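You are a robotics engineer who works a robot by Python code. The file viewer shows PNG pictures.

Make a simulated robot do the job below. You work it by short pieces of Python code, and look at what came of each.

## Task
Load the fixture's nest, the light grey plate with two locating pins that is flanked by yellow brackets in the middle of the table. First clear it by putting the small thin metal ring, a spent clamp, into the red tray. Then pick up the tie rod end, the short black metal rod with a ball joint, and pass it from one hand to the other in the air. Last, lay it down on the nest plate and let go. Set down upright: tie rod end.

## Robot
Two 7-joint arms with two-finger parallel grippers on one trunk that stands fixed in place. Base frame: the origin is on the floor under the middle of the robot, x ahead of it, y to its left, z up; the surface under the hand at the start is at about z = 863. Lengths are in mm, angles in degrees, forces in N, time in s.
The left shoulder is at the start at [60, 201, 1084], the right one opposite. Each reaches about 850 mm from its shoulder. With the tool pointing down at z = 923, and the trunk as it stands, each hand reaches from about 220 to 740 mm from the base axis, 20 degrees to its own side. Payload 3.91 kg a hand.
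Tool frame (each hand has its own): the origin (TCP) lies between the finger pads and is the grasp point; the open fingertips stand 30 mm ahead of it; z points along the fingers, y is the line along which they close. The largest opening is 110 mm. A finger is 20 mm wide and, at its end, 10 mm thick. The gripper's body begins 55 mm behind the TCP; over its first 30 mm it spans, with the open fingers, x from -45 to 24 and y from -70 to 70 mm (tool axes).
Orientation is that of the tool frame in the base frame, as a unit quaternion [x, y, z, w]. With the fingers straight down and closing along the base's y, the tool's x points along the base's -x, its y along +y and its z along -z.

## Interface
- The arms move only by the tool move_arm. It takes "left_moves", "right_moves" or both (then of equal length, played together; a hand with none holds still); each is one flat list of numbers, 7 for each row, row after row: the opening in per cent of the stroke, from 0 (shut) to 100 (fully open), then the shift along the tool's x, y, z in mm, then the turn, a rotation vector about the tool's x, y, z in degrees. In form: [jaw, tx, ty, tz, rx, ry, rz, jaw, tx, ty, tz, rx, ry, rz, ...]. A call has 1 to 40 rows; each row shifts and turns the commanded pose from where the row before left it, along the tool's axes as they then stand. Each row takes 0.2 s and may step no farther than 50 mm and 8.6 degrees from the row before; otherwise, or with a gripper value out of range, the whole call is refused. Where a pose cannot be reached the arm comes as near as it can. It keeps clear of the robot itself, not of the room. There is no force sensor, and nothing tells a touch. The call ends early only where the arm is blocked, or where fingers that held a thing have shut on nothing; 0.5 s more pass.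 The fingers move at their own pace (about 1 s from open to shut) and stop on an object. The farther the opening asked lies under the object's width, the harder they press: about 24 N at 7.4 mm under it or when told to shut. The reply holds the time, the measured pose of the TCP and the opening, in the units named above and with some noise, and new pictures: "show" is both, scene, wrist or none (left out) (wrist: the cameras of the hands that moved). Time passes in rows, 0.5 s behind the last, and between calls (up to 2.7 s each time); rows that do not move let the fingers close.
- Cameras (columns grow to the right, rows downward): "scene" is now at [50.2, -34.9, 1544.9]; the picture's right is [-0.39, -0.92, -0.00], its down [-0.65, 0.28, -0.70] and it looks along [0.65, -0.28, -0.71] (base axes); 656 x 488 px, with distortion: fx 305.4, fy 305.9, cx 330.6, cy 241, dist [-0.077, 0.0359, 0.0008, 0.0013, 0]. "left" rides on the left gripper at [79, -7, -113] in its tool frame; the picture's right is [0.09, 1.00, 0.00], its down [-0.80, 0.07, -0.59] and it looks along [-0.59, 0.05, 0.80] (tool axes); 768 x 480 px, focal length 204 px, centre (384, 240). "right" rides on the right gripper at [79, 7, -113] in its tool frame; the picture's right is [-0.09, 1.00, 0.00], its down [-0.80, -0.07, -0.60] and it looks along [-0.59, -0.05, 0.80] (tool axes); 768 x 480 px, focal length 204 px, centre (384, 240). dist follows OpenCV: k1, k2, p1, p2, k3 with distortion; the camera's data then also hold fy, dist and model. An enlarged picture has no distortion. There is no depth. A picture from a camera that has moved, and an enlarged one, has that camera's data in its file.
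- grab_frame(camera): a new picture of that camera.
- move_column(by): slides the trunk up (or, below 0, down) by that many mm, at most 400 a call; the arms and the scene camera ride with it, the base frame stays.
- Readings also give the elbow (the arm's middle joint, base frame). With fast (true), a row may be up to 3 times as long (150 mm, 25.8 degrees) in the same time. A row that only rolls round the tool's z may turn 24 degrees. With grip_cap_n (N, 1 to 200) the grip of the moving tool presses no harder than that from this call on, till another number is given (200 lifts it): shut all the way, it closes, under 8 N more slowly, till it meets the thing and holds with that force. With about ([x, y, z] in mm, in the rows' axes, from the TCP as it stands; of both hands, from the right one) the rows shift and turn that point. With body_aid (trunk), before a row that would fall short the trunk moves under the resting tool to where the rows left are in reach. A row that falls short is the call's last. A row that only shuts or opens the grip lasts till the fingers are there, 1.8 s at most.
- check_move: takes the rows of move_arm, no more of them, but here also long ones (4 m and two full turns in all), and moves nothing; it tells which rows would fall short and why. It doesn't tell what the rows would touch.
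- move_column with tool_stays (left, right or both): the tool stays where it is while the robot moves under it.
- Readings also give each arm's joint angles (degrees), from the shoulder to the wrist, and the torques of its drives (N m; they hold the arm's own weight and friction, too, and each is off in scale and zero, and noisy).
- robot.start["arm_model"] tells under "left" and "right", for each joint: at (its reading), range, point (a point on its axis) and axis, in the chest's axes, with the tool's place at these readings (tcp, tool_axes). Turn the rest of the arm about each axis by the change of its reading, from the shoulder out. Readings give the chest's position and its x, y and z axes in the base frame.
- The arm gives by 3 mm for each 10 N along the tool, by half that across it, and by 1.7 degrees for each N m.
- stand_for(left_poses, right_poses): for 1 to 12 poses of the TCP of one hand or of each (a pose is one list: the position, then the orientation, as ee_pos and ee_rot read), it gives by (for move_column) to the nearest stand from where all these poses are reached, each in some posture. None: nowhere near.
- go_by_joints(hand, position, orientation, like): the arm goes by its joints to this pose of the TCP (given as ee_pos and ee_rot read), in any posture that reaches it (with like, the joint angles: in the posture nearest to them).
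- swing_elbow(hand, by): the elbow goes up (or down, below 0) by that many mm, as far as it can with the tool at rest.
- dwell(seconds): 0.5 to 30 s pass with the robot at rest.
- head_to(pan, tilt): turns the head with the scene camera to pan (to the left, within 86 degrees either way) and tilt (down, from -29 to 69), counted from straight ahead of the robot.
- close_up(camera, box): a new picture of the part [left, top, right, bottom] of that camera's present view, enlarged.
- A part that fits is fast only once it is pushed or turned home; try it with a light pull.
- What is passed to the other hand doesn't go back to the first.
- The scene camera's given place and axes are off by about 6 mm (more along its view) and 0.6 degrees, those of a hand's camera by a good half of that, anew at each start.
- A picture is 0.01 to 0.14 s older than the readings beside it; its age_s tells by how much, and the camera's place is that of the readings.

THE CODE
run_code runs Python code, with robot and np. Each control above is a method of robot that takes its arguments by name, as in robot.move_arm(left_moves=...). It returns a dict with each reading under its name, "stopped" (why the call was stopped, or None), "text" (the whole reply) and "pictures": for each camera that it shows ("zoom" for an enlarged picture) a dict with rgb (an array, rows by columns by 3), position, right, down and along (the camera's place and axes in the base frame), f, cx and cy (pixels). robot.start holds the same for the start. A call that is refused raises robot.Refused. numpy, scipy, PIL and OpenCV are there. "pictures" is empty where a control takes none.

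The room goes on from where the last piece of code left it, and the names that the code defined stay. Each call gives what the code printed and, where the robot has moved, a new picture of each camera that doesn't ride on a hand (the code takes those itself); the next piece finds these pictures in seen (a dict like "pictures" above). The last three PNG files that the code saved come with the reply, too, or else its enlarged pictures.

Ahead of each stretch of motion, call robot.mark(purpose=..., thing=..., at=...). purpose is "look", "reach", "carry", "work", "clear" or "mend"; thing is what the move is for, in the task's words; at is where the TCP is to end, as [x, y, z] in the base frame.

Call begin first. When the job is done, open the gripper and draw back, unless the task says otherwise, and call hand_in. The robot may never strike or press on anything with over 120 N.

Request:
begin()

```text
The code runs in /workdir/runs/start0.
t: 0.0
left_ee_pos: [377.3, -31.6, 1217.8]
left_ee_rot: [-0.001, 1.0, -0.001, -0.001]
left_gripper_width: 109.9
left_joint angles: [-48.2, 26.9, -2.4, 74.4, -12.7, 93.3, 46.8]
left_joint torques: [-4.51, -12.63, 0.15, -5.7, -0.04, 0.04, 0.04]
left_elbow: [162.7, 199.1, 1405.2]
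right_ee_pos: [337.6, -388.9, 1242.1]
right_ee_rot: [0.0, 1.0, 0.0, -0.001]
right_gripper_width: 109.8
right_joint angles: [24.8, -4.1, 13.4, 81.2, -18.9, 98.2, -14.9]
right_joint torques: [-1.12, -7.46, 2.91, -6.77, -0.05, 0.05, 0.01]
right_elbow: [38.5, -307.6, 1404.6]
trunk travel left (down, up): [-528.0, 62.0]
chest position: [0.3, -1.4, 1084.4]
chest axes: [[1.0, 0.0, -0.0012], [0.0, 1.0, 0.0009], [0.0012, -0.0009, 1.0]]
head pan, tilt: [-23.2, 45.2]
at 0 s; pictures: scene
```

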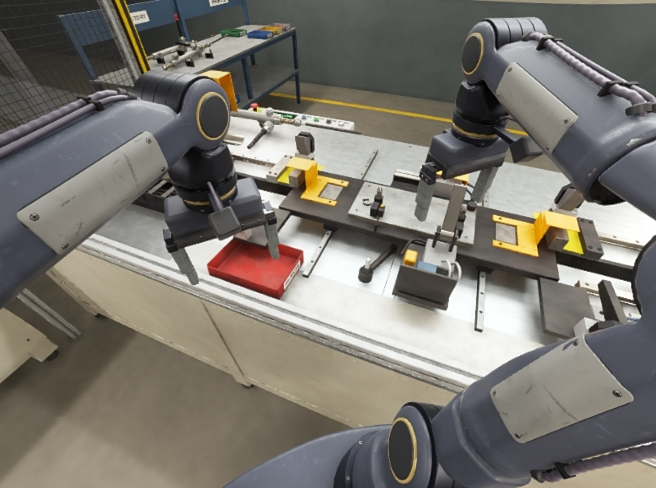

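```python
from PIL import Image
import json
print(robot.start.keys())
print(robot.start['arm_model'])
def save(p,name,scale=1):
    im=Image.fromarray(np.asarray(p['rgb']).astype(np.uint8))
    if scale!=1: im=im.resize((int(im.width*scale),int(im.height*scale)),Image.LANCZOS)
    im.save(name)
z=robot.close_up(camera='scene',box=[330,160,490,310]); z0=z['pictures']['zoom']; print(z['text']); print({k:v for k,v in z0.items() if k!='rgb'}, z0['rgb'].shape)
save(z0,'z0.png')
l=robot.grab_frame(camera='left'); r=robot.grab_frame(camera='right')
L0=l['pictures']['left'];R0=r['pictures']['right']
save(L0,'l0.png',1.5);save(R0,'r0.png',1.5)
print({k:v for k,v in R0.items() if k!='rgb'})
```

```text
dict_keys(['stopped', 'text', 't', 'left_ee_pos', 'left_ee_rot', 'left_gripper_width', 'left_joint angles', 'left_joint torques', 'left_elbow', 'right_ee_pos', 'right_ee_rot', 'right_gripper_width', 'right_joint angles', 'right_joint torques', 'right_elbow', 'trunk travel left (down, up)', 'chest position', 'chest axes', 'head pan, tilt', 'pictures', 'arm_model'])
{'left': {'at': [-48.15, 26.85, -2.37, 74.38, -12.72, 93.33, 46.8], 'range': [[-129.0, 129.0], [-84.0, 118.0], [-147.0, 147.0], [2.0, 152.0], [-164.0, 164.0], [-115.0, 115.0], [-172.0, 172.0]], 'point': [[58.9, 147.0, -151.0], [58.7, 202.4, 0.1], [89.1, 201.4, 96.8], [160.2, 199.2, 322.5], [228.4, 126.6, 328.5], [373.4, -27.8, 341.2], [373.5, -27.9, 271.2]], 'axis': [[-0.0011, 0.3437, 0.9391], [0.7452, 0.6265, -0.2284], [-0.3002, 0.0093, -0.9538], [0.72, 0.6582, -0.2202], [-0.6835, 0.7275, -0.06], [0.7289, 0.6847, -0.0003], [-0.0011, 0.0016, 1.0]], 'slides': [False, False, False, False, False, False, False], 'tcp': [373.6, -28.1, 136.2], 'tool_axes': [[-1.0, -0.0001, -0.0011], [-0.0001, 1.0, -0.0016], [0.0011, -0.0016, -1.0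]]}, 'right': {'at': [24.8, -4.11, 13.36, 81.21, -18.85, 98.2, -14.88], 'range': [[-129.0, 129.0], [-84.0, 118.0], [-147.0, 147.0], [2.0, 152.0], [-164.0, 164.0], [-115.0, 115.0], [-172.0, 172.0]], 'point': [[58.9, -145.4, -150.8], [58.7, -200.5, 0.5], [52.0, -232.2, 96.5], [36.3, -306.2, 320.7], [131.8, -331.7, 335.1], [334.7, -385.7, 365.6], [334.8, -385.7, 295.6]], 'axis': [[0.0011, 0.3421, -0.9397], [0.4192, 0.853, 0.311], [-0.0662, -0.313, 0.9475], [0.1986, 0.9264, 0.3199], [0.9563, -0.2547, 0.1439], [0.2574, 0.9663, 0.0001], [0.0014, -0.0002, -1.0]], 'slides': [False, False, False, False, False, False, False], 'tcp': [335.0, -385.7, 160.6], 'tool_axes': [[-1.0, 0.0005, -0.0014], [0.0005, 1.0, -0.0002], [0.0014, -0.0002, -1.0]]}}
3.20 times; it has an f, cx and cy of its own
{'position': array([  50.2,  -34.9, 1544.9]), 'right': array([-3.938e-01, -9.192e-01, -3.000e-04]), 'down': array([-0.6535,  0.2802, -0.7031]), 'along': array([ 0.6464, -0.2766, -0.7111]), 'f': 976.3, 'cx': 68.6, 'cy': 264.4, 'age_s': 0.041} (489, 656, 3)
{'position': array([ 257.6, -380.8, 1356.1]), 'right': array([0.0872, 0.9962, 0.0025]), 'down': array([ 0.8019, -0.0717,  0.5932]), 'along': array([ 0.591 , -0.0497, -0.8051]), 'f': 203.8, 'cx': 384.0, 'cy': 240.0, 'age_s': 0.044}
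at 0 s; pictures: z0.png, l0.png, r0.png
```

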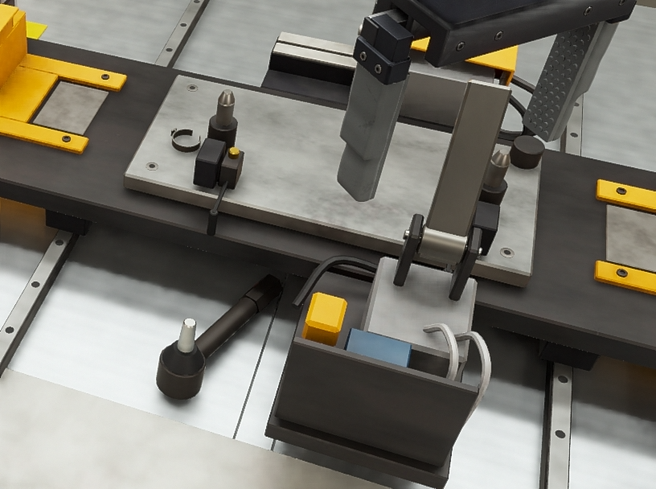

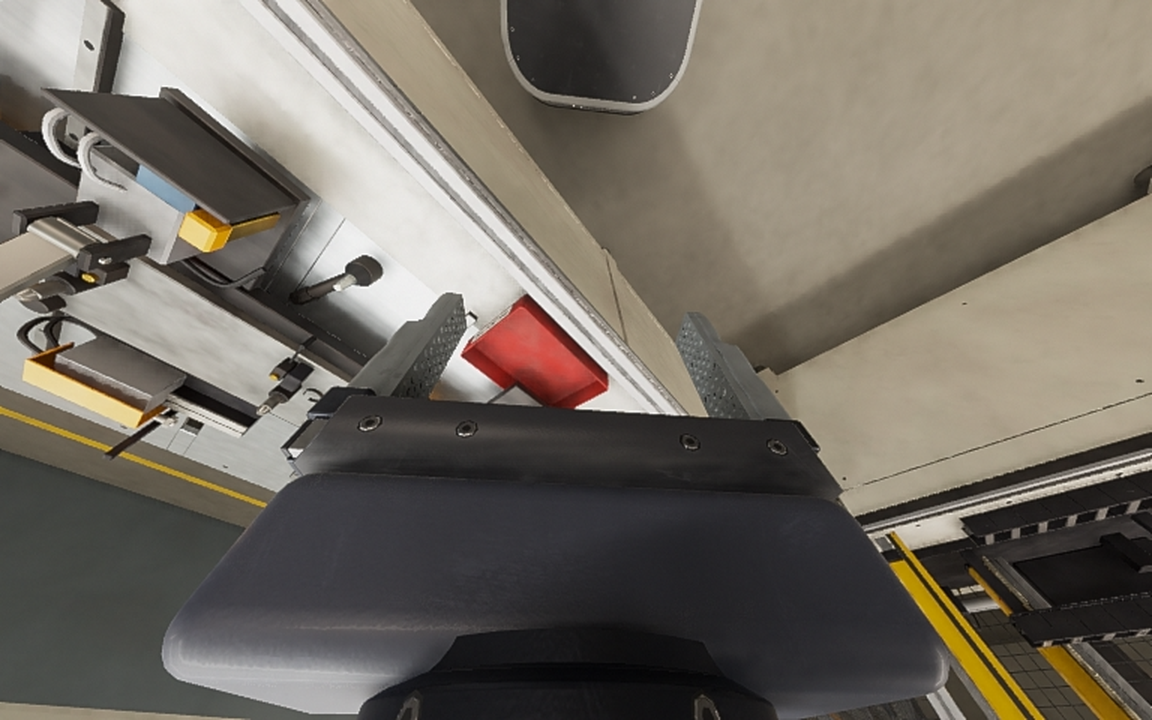

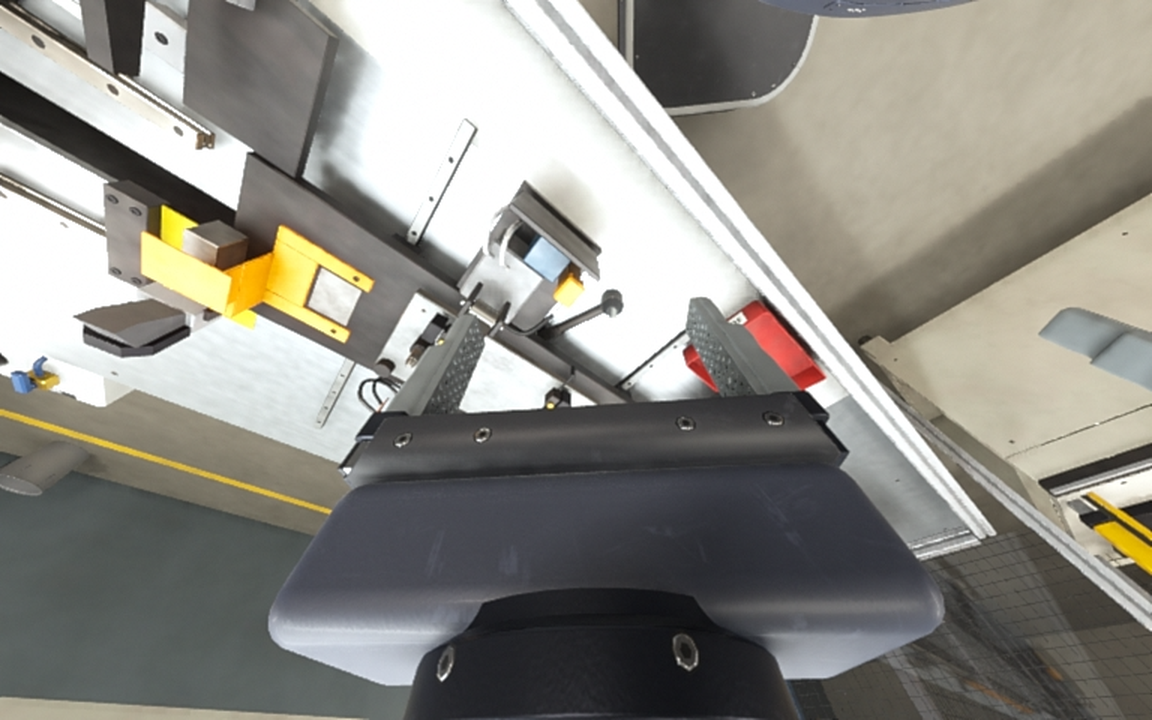

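```python
def zoom(cam,box,name=None,scale=1):
    z=robot.close_up(camera=cam,box=box)['pictures']['zoom']
    if name: save(z,name,scale)
    return z
zs_ring=zoom('scene',[352,180,412,225],'a.png',1.5)
zs_rod=zoom('scene',[345,235,415,288],'b.png',1.5)
zs_tray=zoom('scene',[190,215,320,312],'c.png',1.5)
for z in (zs_ring,zs_rod,zs_tray): print({k:v for k,v in z.items() if k!='rgb'}, z['rgb'].shape)
```

```text
{'position': array([  50.2,  -34.9, 1544.9]), 'right': array([-3.938e-01, -9.192e-01, -3.000e-04]), 'down': array([-0.6535,  0.2802, -0.7031]), 'along': array([ 0.6464, -0.2766, -0.7111]), 'f': 3289.1, 'cx': -228.6, 'cy': 660.8, 'age_s': 0.041} (489, 656, 3)
{'position': array([  50.2,  -34.9, 1544.9]), 'right': array([-3.938e-01, -9.192e-01, -3.000e-04]), 'down': array([-0.6535,  0.2802, -0.7031]), 'along': array([ 0.6464, -0.2766, -0.7111]), 'f': 2803.4, 'cx': -127.5, 'cy': 55.6, 'age_s': 0.041} (489, 656, 3)
{'position': array([  50.2,  -34.9, 1544.9]), 'right': array([-3.938e-01, -9.192e-01, -3.000e-04]), 'down': array([-0.6535,  0.2802, -0.7031]), 'along': array([ 0.6464, -0.2766, -0.7111]), 'f': 1507.4, 'cx': 708.2, 'cy': 131.4, 'age_s': 0.041} (489, 656, 3)
at 0 s; pictures: a.png, b.png, c.png
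```

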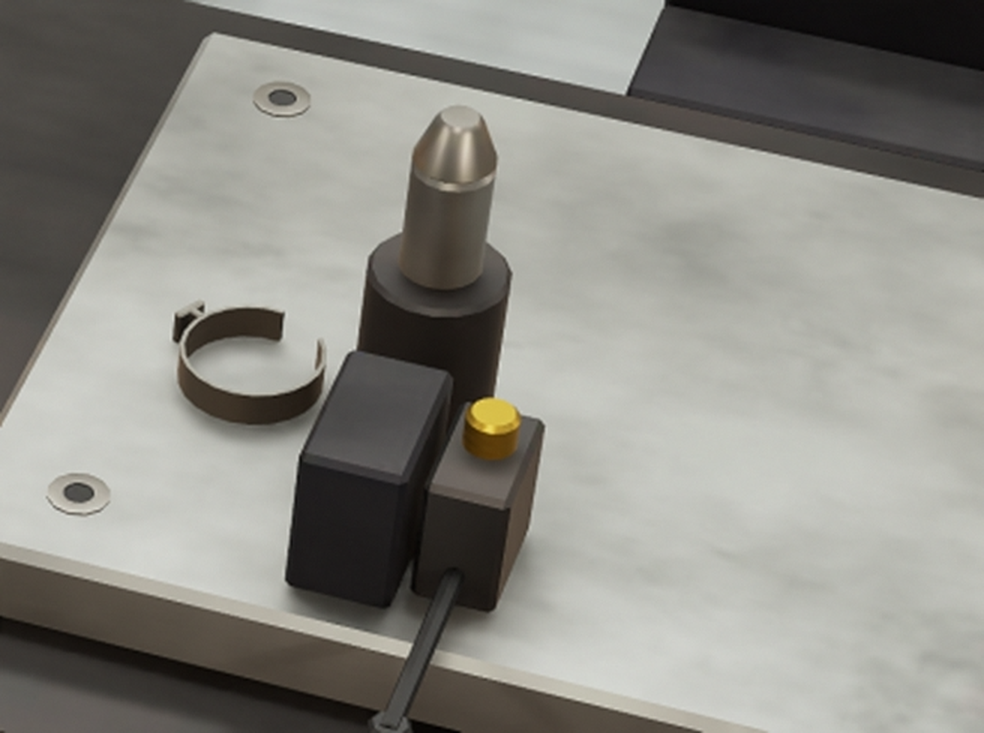

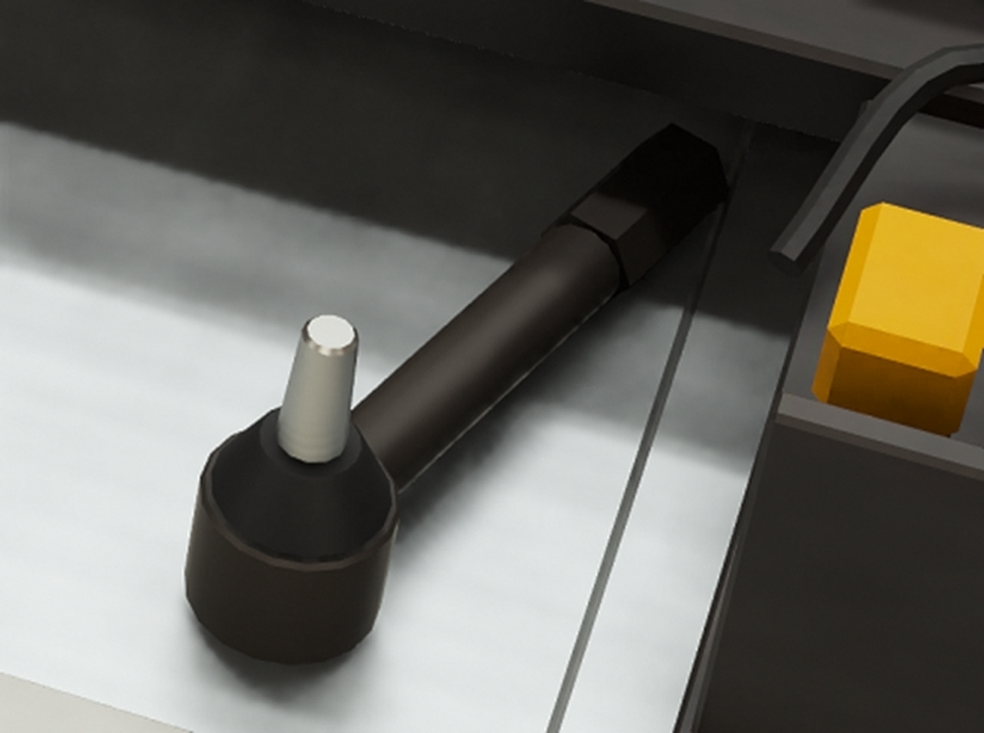

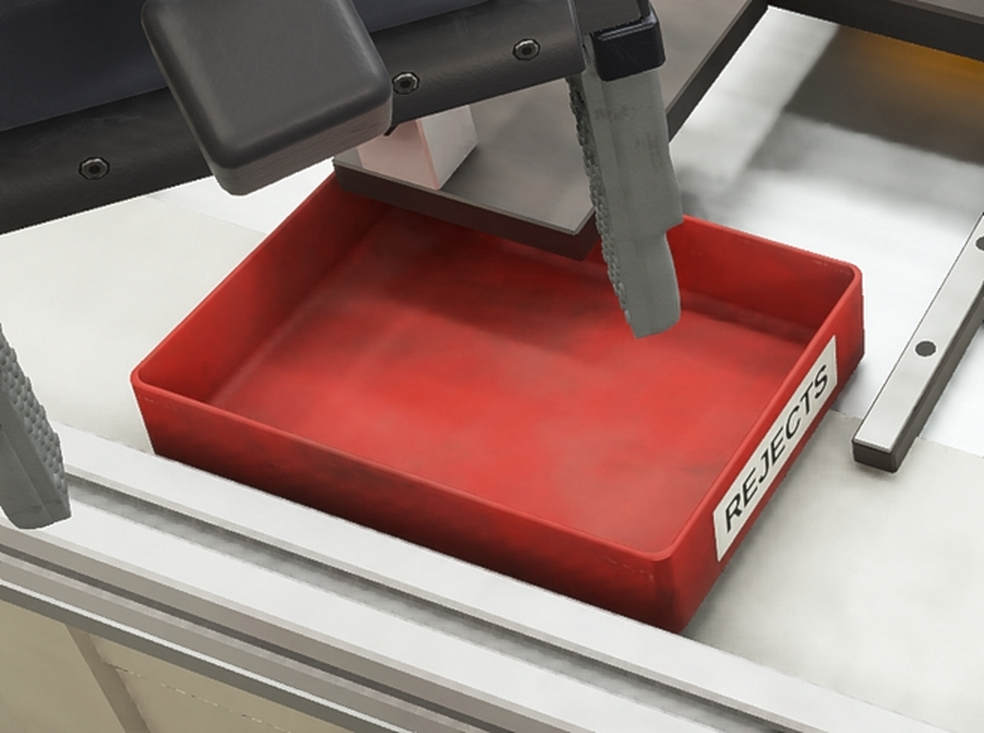

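```python
zl_ring=zoom('left',[150,215,250,290],'d.png',1.5)
zl_rod=zoom('left',[175,150,275,220],'e.png',1.5)
zr_rod=zoom('right',[340,175,440,245],'f.png',1.5)
for z in (zl_ring,zl_rod,zr_rod): print({k:v for k,v in z.items() if k!='rgb'}, z['rgb'].shape)
```

```text
{'position': array([ 297.8,  -37.8, 1331.9]), 'right': array([-8.730e-02,  9.962e-01, -4.000e-04]), 'down': array([0.8025, 0.0705, 0.5924]), 'along': array([ 0.5901,  0.0513, -0.8057]), 'f': 1304.4, 'cx': 1561.6, 'cy': 160.0, 'age_s': 0.035} (480, 768, 3)
{'position': array([ 297.8,  -37.8, 1331.9]), 'right': array([-8.730e-02,  9.962e-01, -4.000e-04]), 'down': array([0.8025, 0.0705, 0.5924]), 'along': array([ 0.5901,  0.0513, -0.8057]), 'f': 1397.6, 'cx': 1474.3, 'cy': 617.1, 'age_s': 0.035} (480, 768, 3)
{'position': array([ 257.6, -380.8, 1356.1]), 'right': array([0.0872, 0.9962, 0.0025]), 'down': array([ 0.8019, -0.0717,  0.5932]), 'along': array([ 0.591 , -0.0497, -0.8051]), 'f': 1397.6, 'cx': 342.9, 'cy': 445.7, 'age_s': 0.044} (480, 768, 3)
at 0 s; pictures: d.png, e.png, f.png
```

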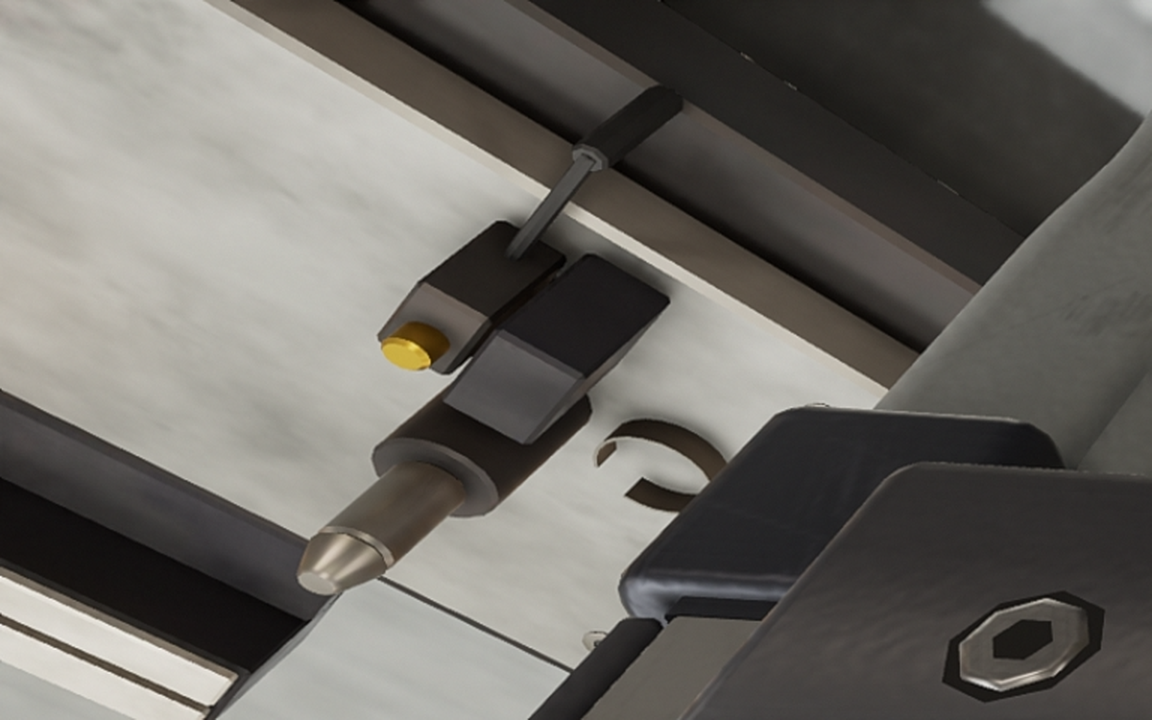

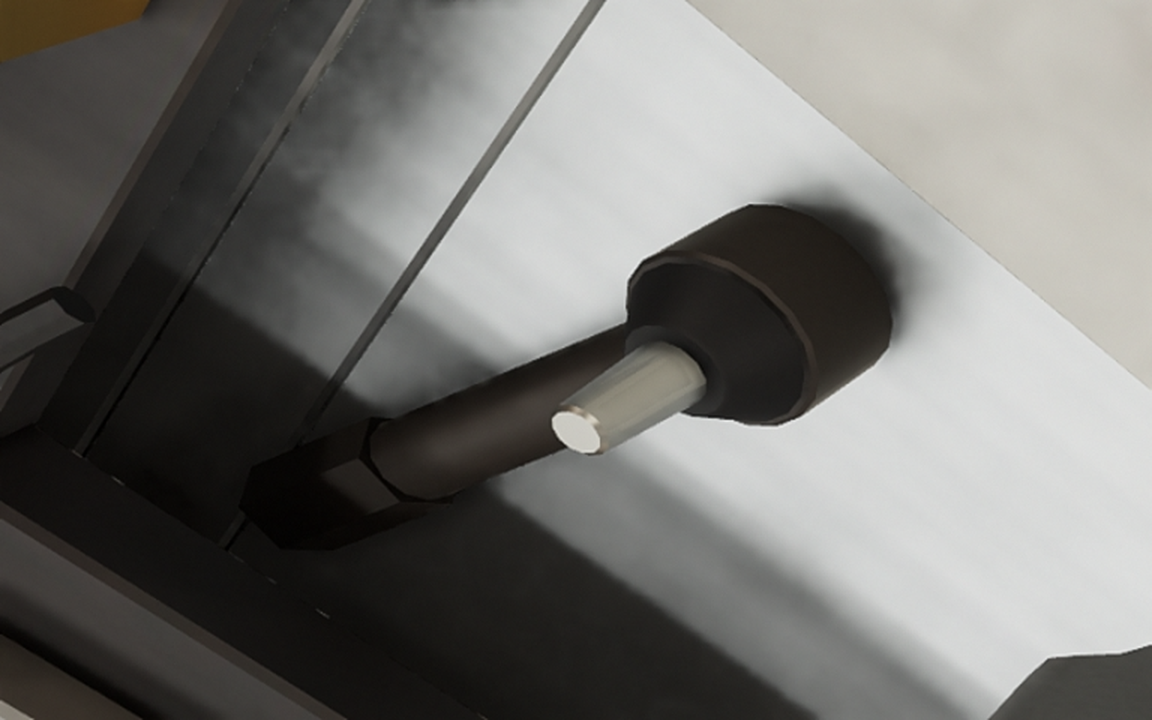

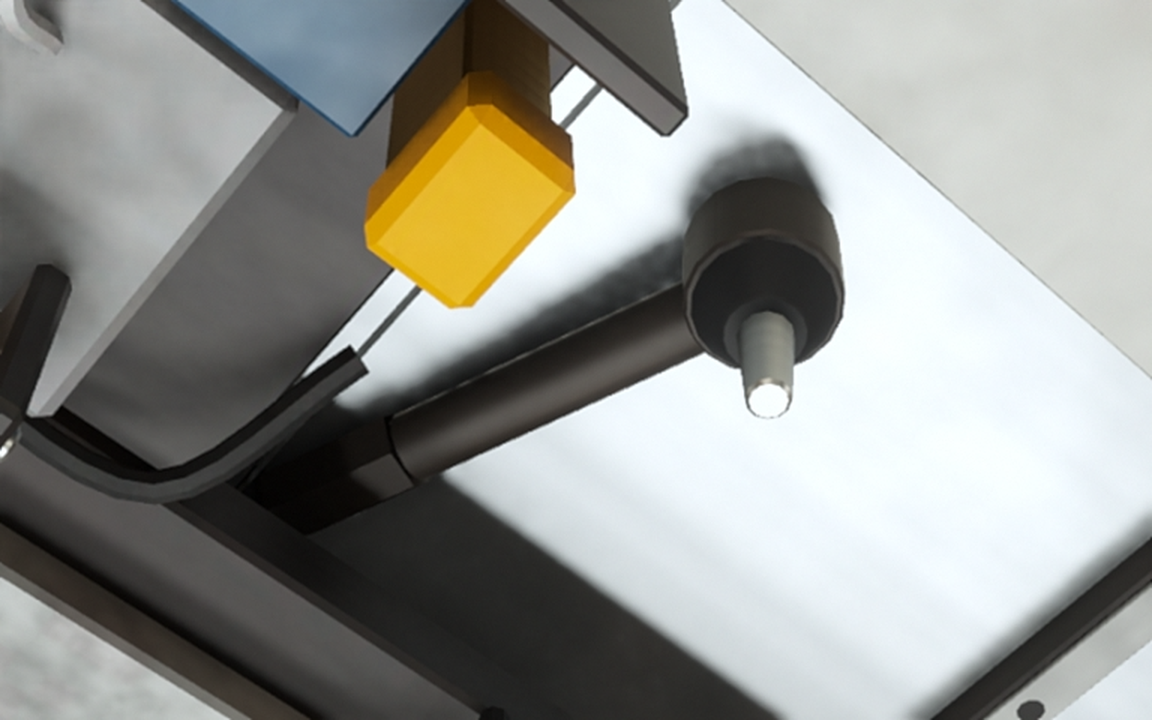

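```python
np.set_printoptions(precision=1,suppress=True)
def ray(p,u,v,s=1):
    u=(u+0.5)/s-0.5; v=(v+0.5)/s-0.5
    d=p['along']+p['right']*(u-p['cx'])/p['f']+p['down']*(v-p['cy'])/p['f']
    return np.array(p['position'],float),d/np.linalg.norm(d)
def tri(*rays):
    A=np.zeros((3,3));b=np.zeros(3)
    for o,d in rays:
        M=np.eye(3)-np.outer(d,d);A+=M;b+=M@o
    x=np.linalg.solve(A,b)
    return x,np.array([np.linalg.norm(np.cross(x-o,d)) for o,d in rays])
def onz(r,z):
    o,d=r; return o+d*(z-o[2])/d[2]
def proj(p,X,s=1):
    d=np.array(X)-p['position']; w=d@p['along']
    return np.array([(p['cx']+p['f']*(d@p['right'])/w+0.5)*s-0.5,(p['cy']+p['f']*(d@p['down'])/w+0.5)*s-0.5])
S=1.5
print('stud',tri(ray(zs_rod,331,331,S),ray(zl_rod,576,432,S),ray(zr_rod,768,400,S)))
print('stud LR',tri(ray(zl_rod,576,432,S),ray(zr_rod,768,400,S)))
print('pin top',tri(ray(zs_ring,460,118,S),ray(zl_ring,316,582,S)))
print('led',tri(ray(zs_ring,493,413,S),ray(zl_ring,405,354,S)))
print('ring end1 top',tri(ray(zs_ring,284,312,S),ray(zl_ring,625,495,S)))
print('ring end1 bot',tri(ray(zs_ring,282,339,S),ray(zl_ring,641,478,S)))
print('ring end2 top',tri(ray(zs_ring,320,339,S),ray(zl_ring,597,467,S)))
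print('block bl',tri(ray(zs_ring,287,582,S),ray(zl_ring,669,299,S)))
print('block br',tri(ray(zs_ring,387,605,S),ray(zl_ring,590,253,S)))
print('block top fl',tri(ray(zs_ring,301,455,S),ray(zl_ring,583,378,S)))
print('block top bl',tri(ray(zs_ring,352,352,S),ray(zl_ring,527,444,S)))
zs_n=zoom('scene',[345,165,475,262],'a.png',1.5)
zl_n=zoom('left',[0,120,240,300],'b.png',1.5)
zr_n=zoom('right',[220,105,440,280],'c.png',1.5)
```

```text
stud (array([ 493.5, -340.2,  942.6]), array([7.1, 4.1, 3.4]))
stud LR (array([ 491.1, -343.3,  943.2]), array([0.3, 0.3]))
pin top (array([ 639.3, -438. , 1044.8]), array([3.8, 3.8]))
led (array([ 601.1, -426.3, 1013. ]), array([3.1, 3.1]))
ring end1 top (array([ 663.8, -422.1,  991.1]), array([3.5, 3.5]))
ring end1 bot (array([ 663.3, -421.9,  985.5]), array([3.4, 3.4]))
ring end2 top (array([ 654. , -424.1,  991.6]), array([3.3, 3.3]))
block bl (array([ 602.2, -389.4,  987.5]), array([2.4, 2.4]))
block br (array([ 592. , -403.6,  985.5]), array([2.5, 2.5]))
block top fl (array([ 603.7, -390.5, 1013.7]), array([2.8, 2.8]))
block top bl (array([ 626.6, -413.2, 1012. ]), array([2.9, 2.9]))
at 0 s; pictures: a.png, b.png, c.png
```

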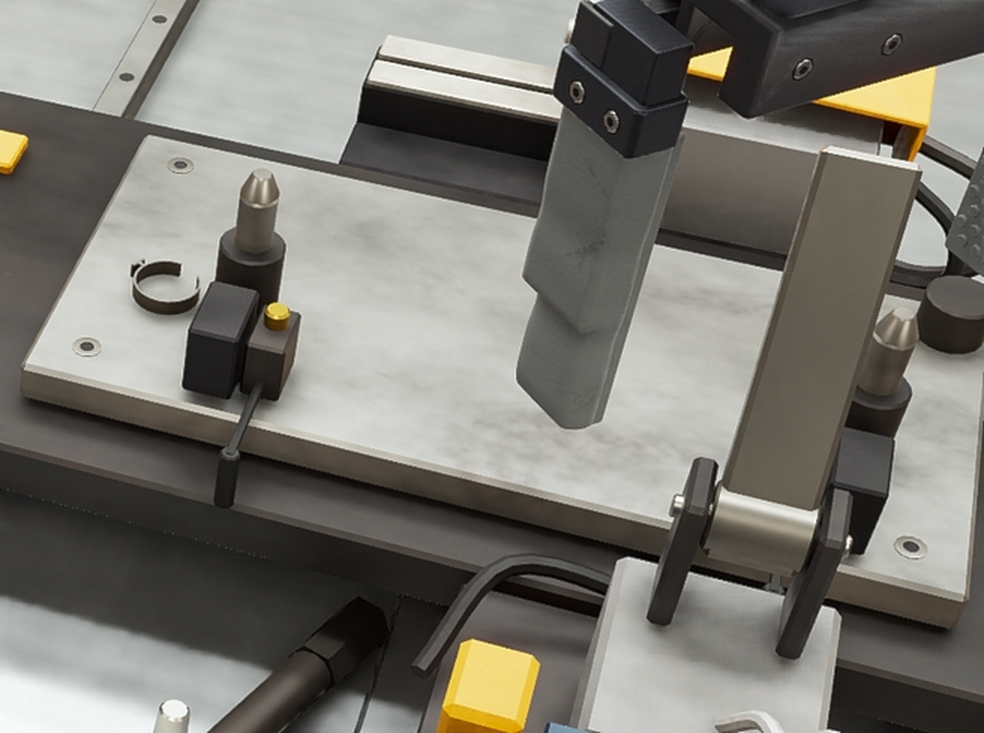

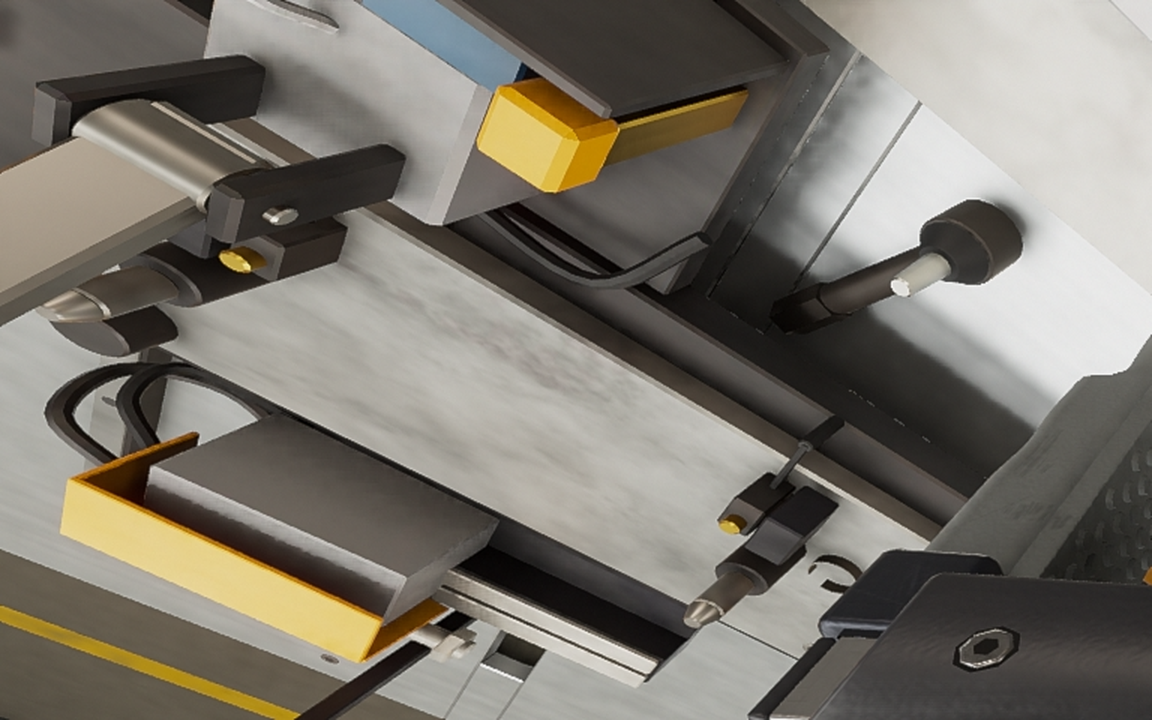

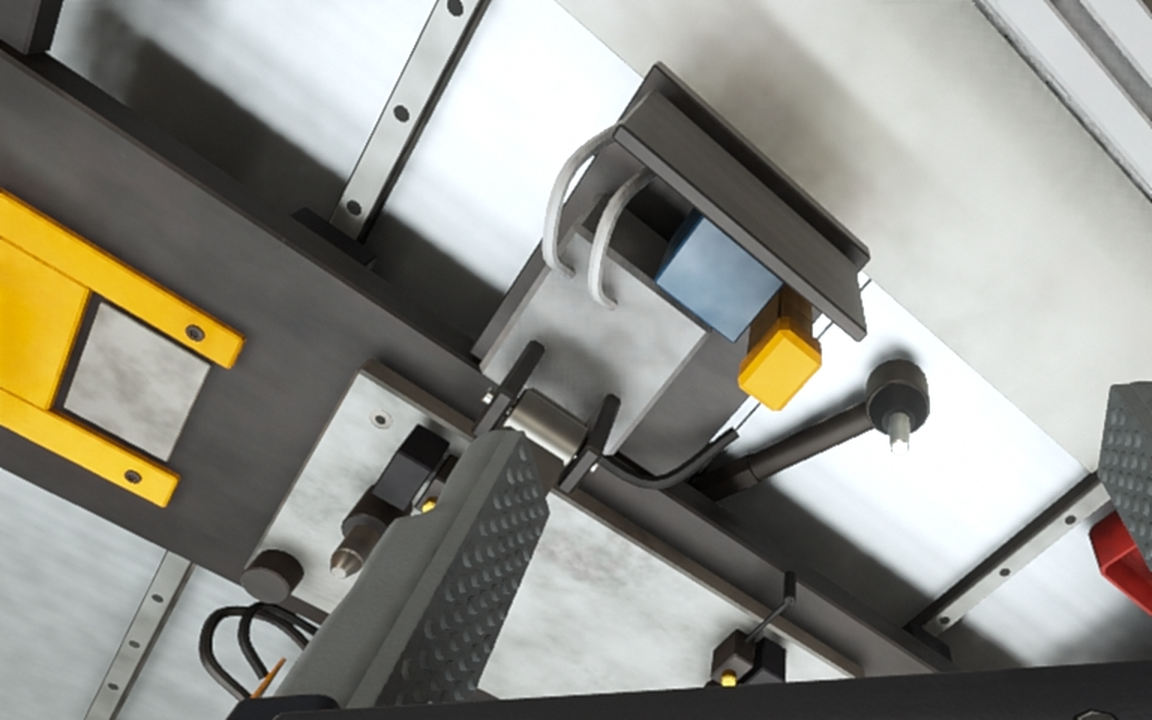

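```python
zs_c=zoom('scene',[365,215,495,335],'a.png',1.5)
zl_c=zoom('left',[0,30,240,200],'b.png',1.5)
zr_c=zoom('right',[290,105,430,235],'c.png',1.5)
```

```text
at 0 s; pictures: a.png, b.png, c.png
```

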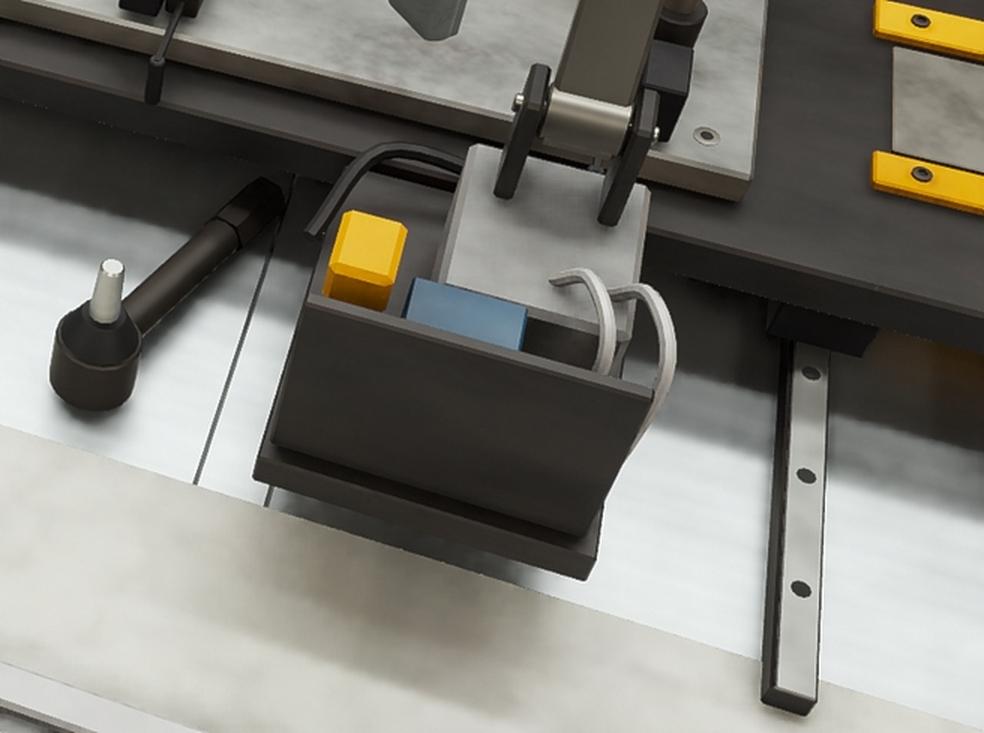

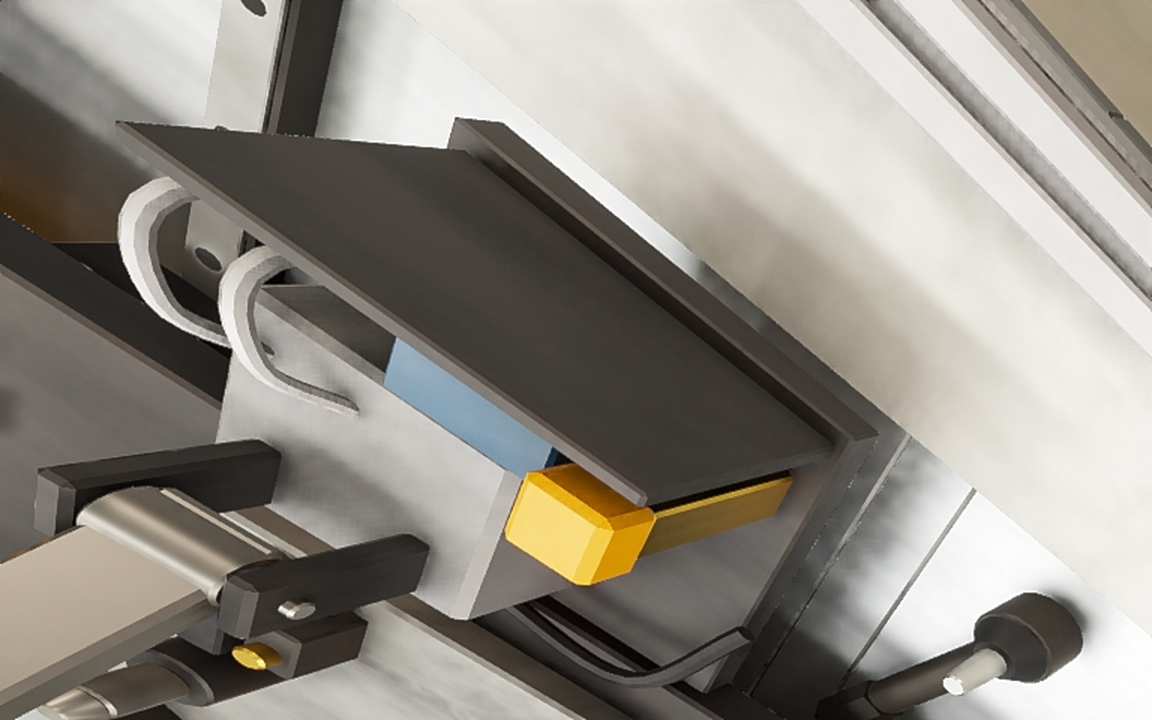

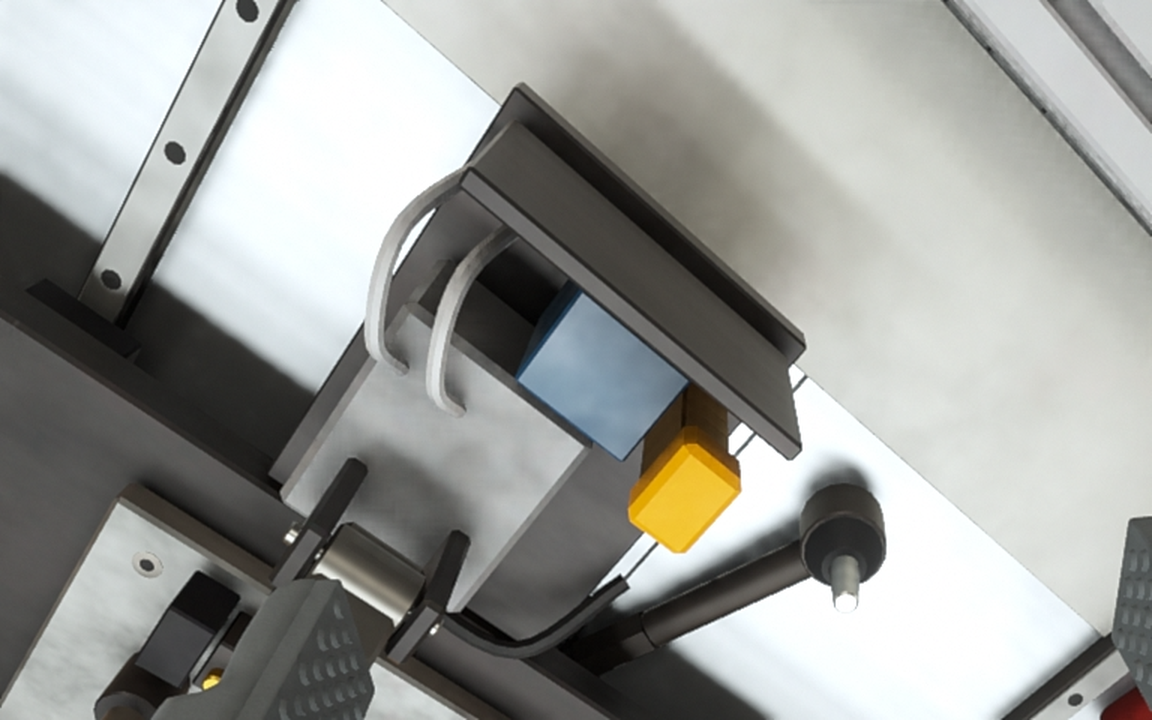

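```python
zs_t=zoom('scene',[195,195,365,322],'d.png',1.5)
zl_t=zoom('left',[280,165,440,285],'e.png',1.5)
zr_t=zoom('right',[400,170,570,280],'f.png',1.5)
```

```text
at 0 s; pictures: d.png, e.png, f.png
```

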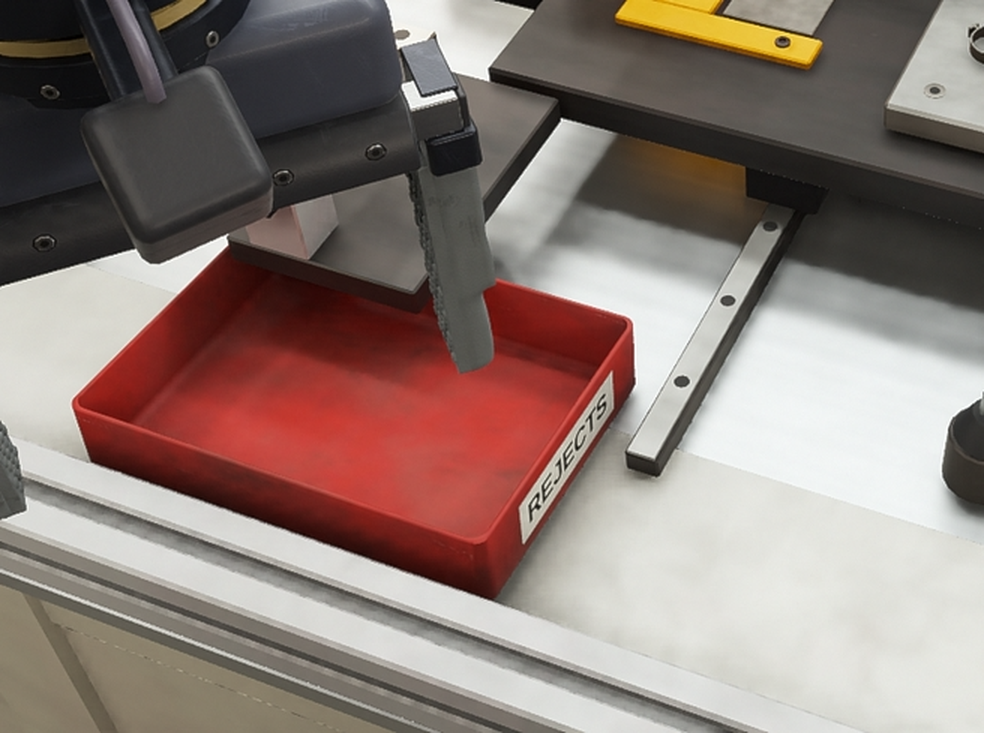

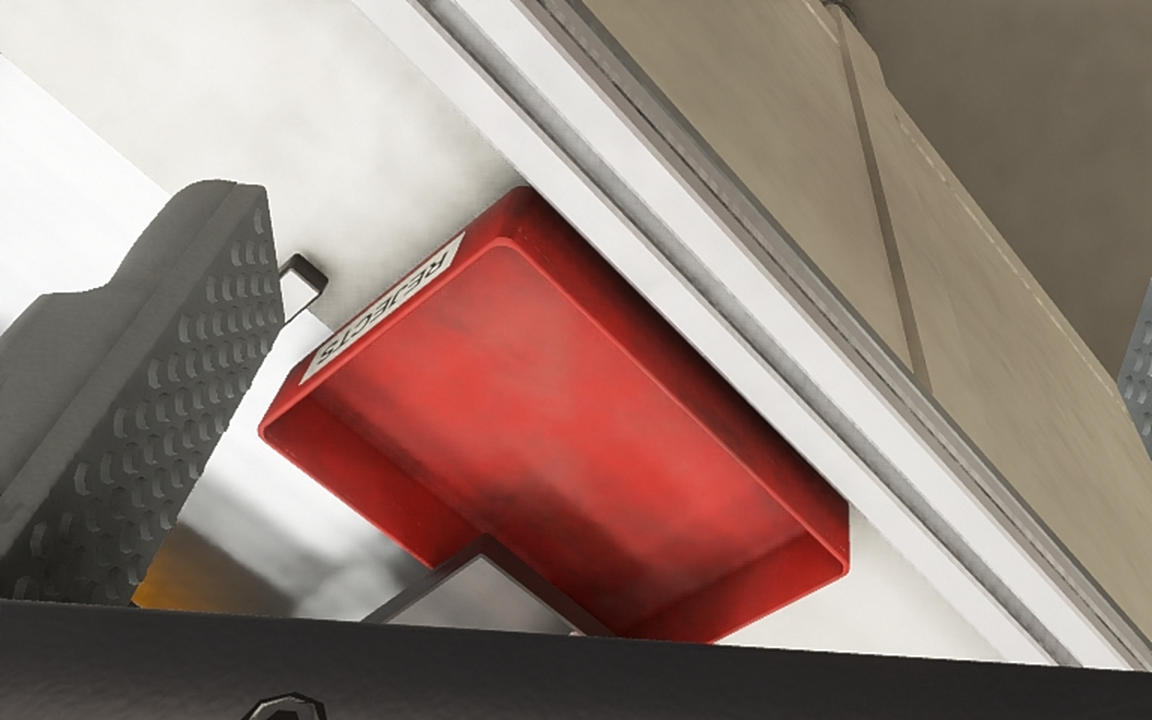

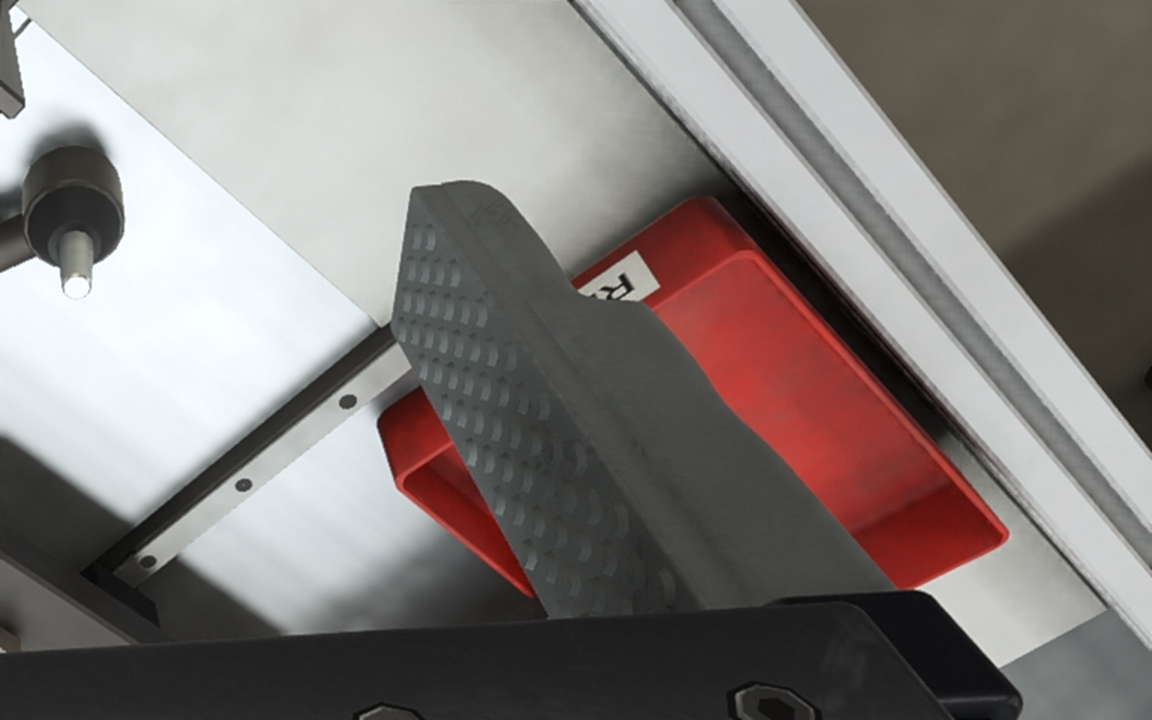

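```python
from scipy.spatial.transform import Rotation as Rot
from scipy.optimize import least_squares
for z in (zs_ring,zs_rod,zs_tray,zs_n,zs_c,zs_t,z0): z['cam']='s'
for z in (zl_ring,zl_rod,zl_n,zl_c,zl_t,L0): z['cam']='l'
for z in (zr_rod,zr_n,zr_c,zr_t,R0): z['cam']='r'
OBS={
'stud':[(zs_rod,331,331),(zl_rod,576,432),(zr_rod,768,400)],
'pinL':[(zs_ring,460,118),(zl_ring,316,582)],
'ledL':[(zs_ring,493,413),(zl_ring,405,354),(zr_n,728,680.5)],
'ring1t':[(zs_ring,284,312),(zl_ring,625,495)],
'ring1b':[(zs_ring,282,339),(zl_ring,641,478)],
'ring2t':[(zs_ring,320,339),(zl_ring,597,467)],
'pinR':[(zs_n,901,312),(zl_n,45,311),(zr_n,339,573)],
'screwFR':[(zs_n,910,547),(zr_c,147,564)],
'puck':[(zs_n,957,298),(zr_n,264,583)],
'boltL':[(zs_n,675,503),(zl_c,303,611),(zr_c,436,631)],
'railR1':[(zs_c,811,373),(zl_c,208,259),(zr_c,111,279)],
'railR2':[(zs_c,806,476),(zr_c,175,153)],
'railR3':[(zs_c,801,589),(zl_c,253,4),(zr_c,247,9)],
'railL1':[(zs_t,770,226),(zr_t,149,562)],
'railL2':[(zs_t,728,301),(zr_t,244,485)],
'railL3':[(zs_t,682,381),(zr_t,348,401)],
'trayFR':[(zs_t,483,541),(zl_t,505,241),(zr_t,747,254)],
'trayFL':[(zs_t,76,404),(zl_t,846,570),(zr_t,1005,537)],
'trayBR':[(zs_t,630,320),(zl_t,262,431),(zr_t,399,484)],
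'labelT':[(zs_t,519,509),(zl_t,449,268),(zr_t,660,287)],
'labelB':[(zs_t,523,544),(zl_t,465,233),(zr_t,637,251)],
'seam':[(zs_c,195,484),(zl_c,975,489),(zr_c,806,376)],
'wallTL':[(zs_c,304,302),(zl_c,648,495),(zr_c,802,447)],
'baseTL':[(zs_c,257,456),(zl_c,853,440),(zr_c,806,346)],
'baseTR':[(zs_c,596,557),(zl_c,456,118)],
'wallTR':[(zs_c,652,399),(zl_c,117,122),(zr_c,469,168)],
}
CAL={'s':np.zeros(6),'l':np.zeros(6),'r':np.zeros(6)}
def corr(p,cal=None):
    c=(cal or CAL)[p['cam']]
    M=np.array([p['right'],p['down'],p['along']]).T
    U,_,Vt=np.linalg.svd(M); M=U@Vt
    M2=M@Rot.from_rotvec(np.radians(c[3:])).as_matrix()
    q=dict(p); q['position']=np.array(p['position'])+M@c[:3]; q['right'],q['down'],q['along']=M2.T
    return q
def cr(p,u,v,s=1.5): return ray(corr(p),u,v,s)
def bundle(extra=None):
    names=list(OBS)
    X0=np.array([tri(*[cr(*o) for o in OBS[n]])[0] for n in names])
    def res(x):
        cal={'s':x[:6],'l':x[6:12],'r':x[12:18]}
        X=dict(zip(names,x[18:].reshape(-1,3)))
        cache={}
        r=[]
        for n in names:
            for o in OBS[n]:
                p=o[0]
                if id(p) not in cache: cache[id(p)]=corr(p,cal)
                s=o[3] if len(o)>3 else 1.5
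                sig=np.hypot(1.2,p['f']*s*p.get('sig',0.0003))
                r+=list((proj(cache[id(p)],X[n],s)-o[1:3])/sig)
        r+=list(x[:3]/[3,3,5])+list(x[3:6]/0.4)
        for k in (6,12): r+=list(x[k:k+3]/[1.8,1.8,3])+list(x[k+3:k+6]/0.25)
        zs=[X[k][2] for k in ('railR1','railR2','railR3','railL1','railL2','railL3')]
        r+=list((zs-np.mean(zs))/0.3)
        zs=[X[k][2] for k in ('trayFR','trayFL','trayBR')]; r+=list((zs-np.mean(zs))/0.7)
        r+=[(X['pinL'][2]-X['pinR'][2])/0.5,(X['screwFR'][2]-X['ring1b'][2])/0.7]
        if extra: r+=extra(X,cal)
        return np.array(r)
    s=least_squares(res,np.r_[CAL['s'],CAL['l'],CAL['r'],X0.ravel()],loss='soft_l1',f_scale=2)
    for i,k in enumerate('slr'): CAL[k]=s.x[6*i:6*i+6]
    return dict(zip(names,s.x[18:].reshape(-1,3))),s
P,sol=bundle()
print(sol.cost,{k:np.round(v,2).tolist() for k,v in CAL.items()})
for n in P: print(n,P[n],tri(*[cr(*o) for o in OBS[n]])[1])
```

```text
63.1989504459157 {'s': [6.04, -1.16, 7.26, -0.11, 0.28, 0.45], 'l': [1.92, 0.11, 1.78, -0.31, 0.0, -0.06], 'r': [-0.03, 0.04, -2.47, -0.31, -0.17, -0.19]}
stud [ 496.2 -344.3  938.8] [0.2 0.2 0.1]
pinL [ 668.  -468.8 1018.6] [0. 0.]
ledL [ 629.2 -458.   982.7] [0.4 0.  0.4]
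ring1t [ 701.1 -457.6  955.2] [0. 0.]
ring1b [ 700.5 -457.3  949.2] [0. 0.]
ring2t [ 689.7 -459.   956.4] [0.1 0.1]
pinR [ 498.5 -638.5 1018.8] [0.6 0.8 0.5]
screwFR [ 448.2 -625.7  949.3] [0. 0.]
puck [ 547.7 -734.   958.6] [1.2 1.2]
boltL [ 442.  -489.9 1029.8] [0.6 0.5 0.9]
railR1 [ 355.3 -633.2  879.1] [0.2 0.2 0.1]
railR2 [ 313.1 -590.4  879.1] [0.2 0.2]
railR3 [ 271.  -548.3  879.1] [0.6 0.7 0.2]
railL1 [ 682.1 -307.1  879.1] [0.1 0.1]
railL2 [ 639.2 -264.8  879.1] [0.1 0.1]
railL3 [ 596.9 -222.6  879.1] [0.2 0.2]
trayFR [514.1 -97.6 919. ] [1.  0.7 0.5]
trayFL [666.   53.3 917.7] [0.5 0.7 1. ]
trayBR [ 615.9 -204.1  914.1] [0.7 1.3 0.7]
labelT [ 531.5 -120.1  910.3] [0.8 0.8 0.1]
labelB [ 529.5 -118.5  885.2] [0.2 0.1 0.2]
seam [ 424.4 -353.5  863.2] [0.1 0.  0.2]
wallTL [ 396.  -363.7 1013.3] [0.4 0.1 0.3]
baseTL [ 392.5 -356.2  924.1] [0.6 0.3 0.5]
baseTR [ 298.6 -450.8  924.2] [0.1 0.1]
wallTR [ 307.6 -452.1 1014.4] [0.2 0.2 0.1]
at 0 s; pictures: none, as the robot has not moved
```

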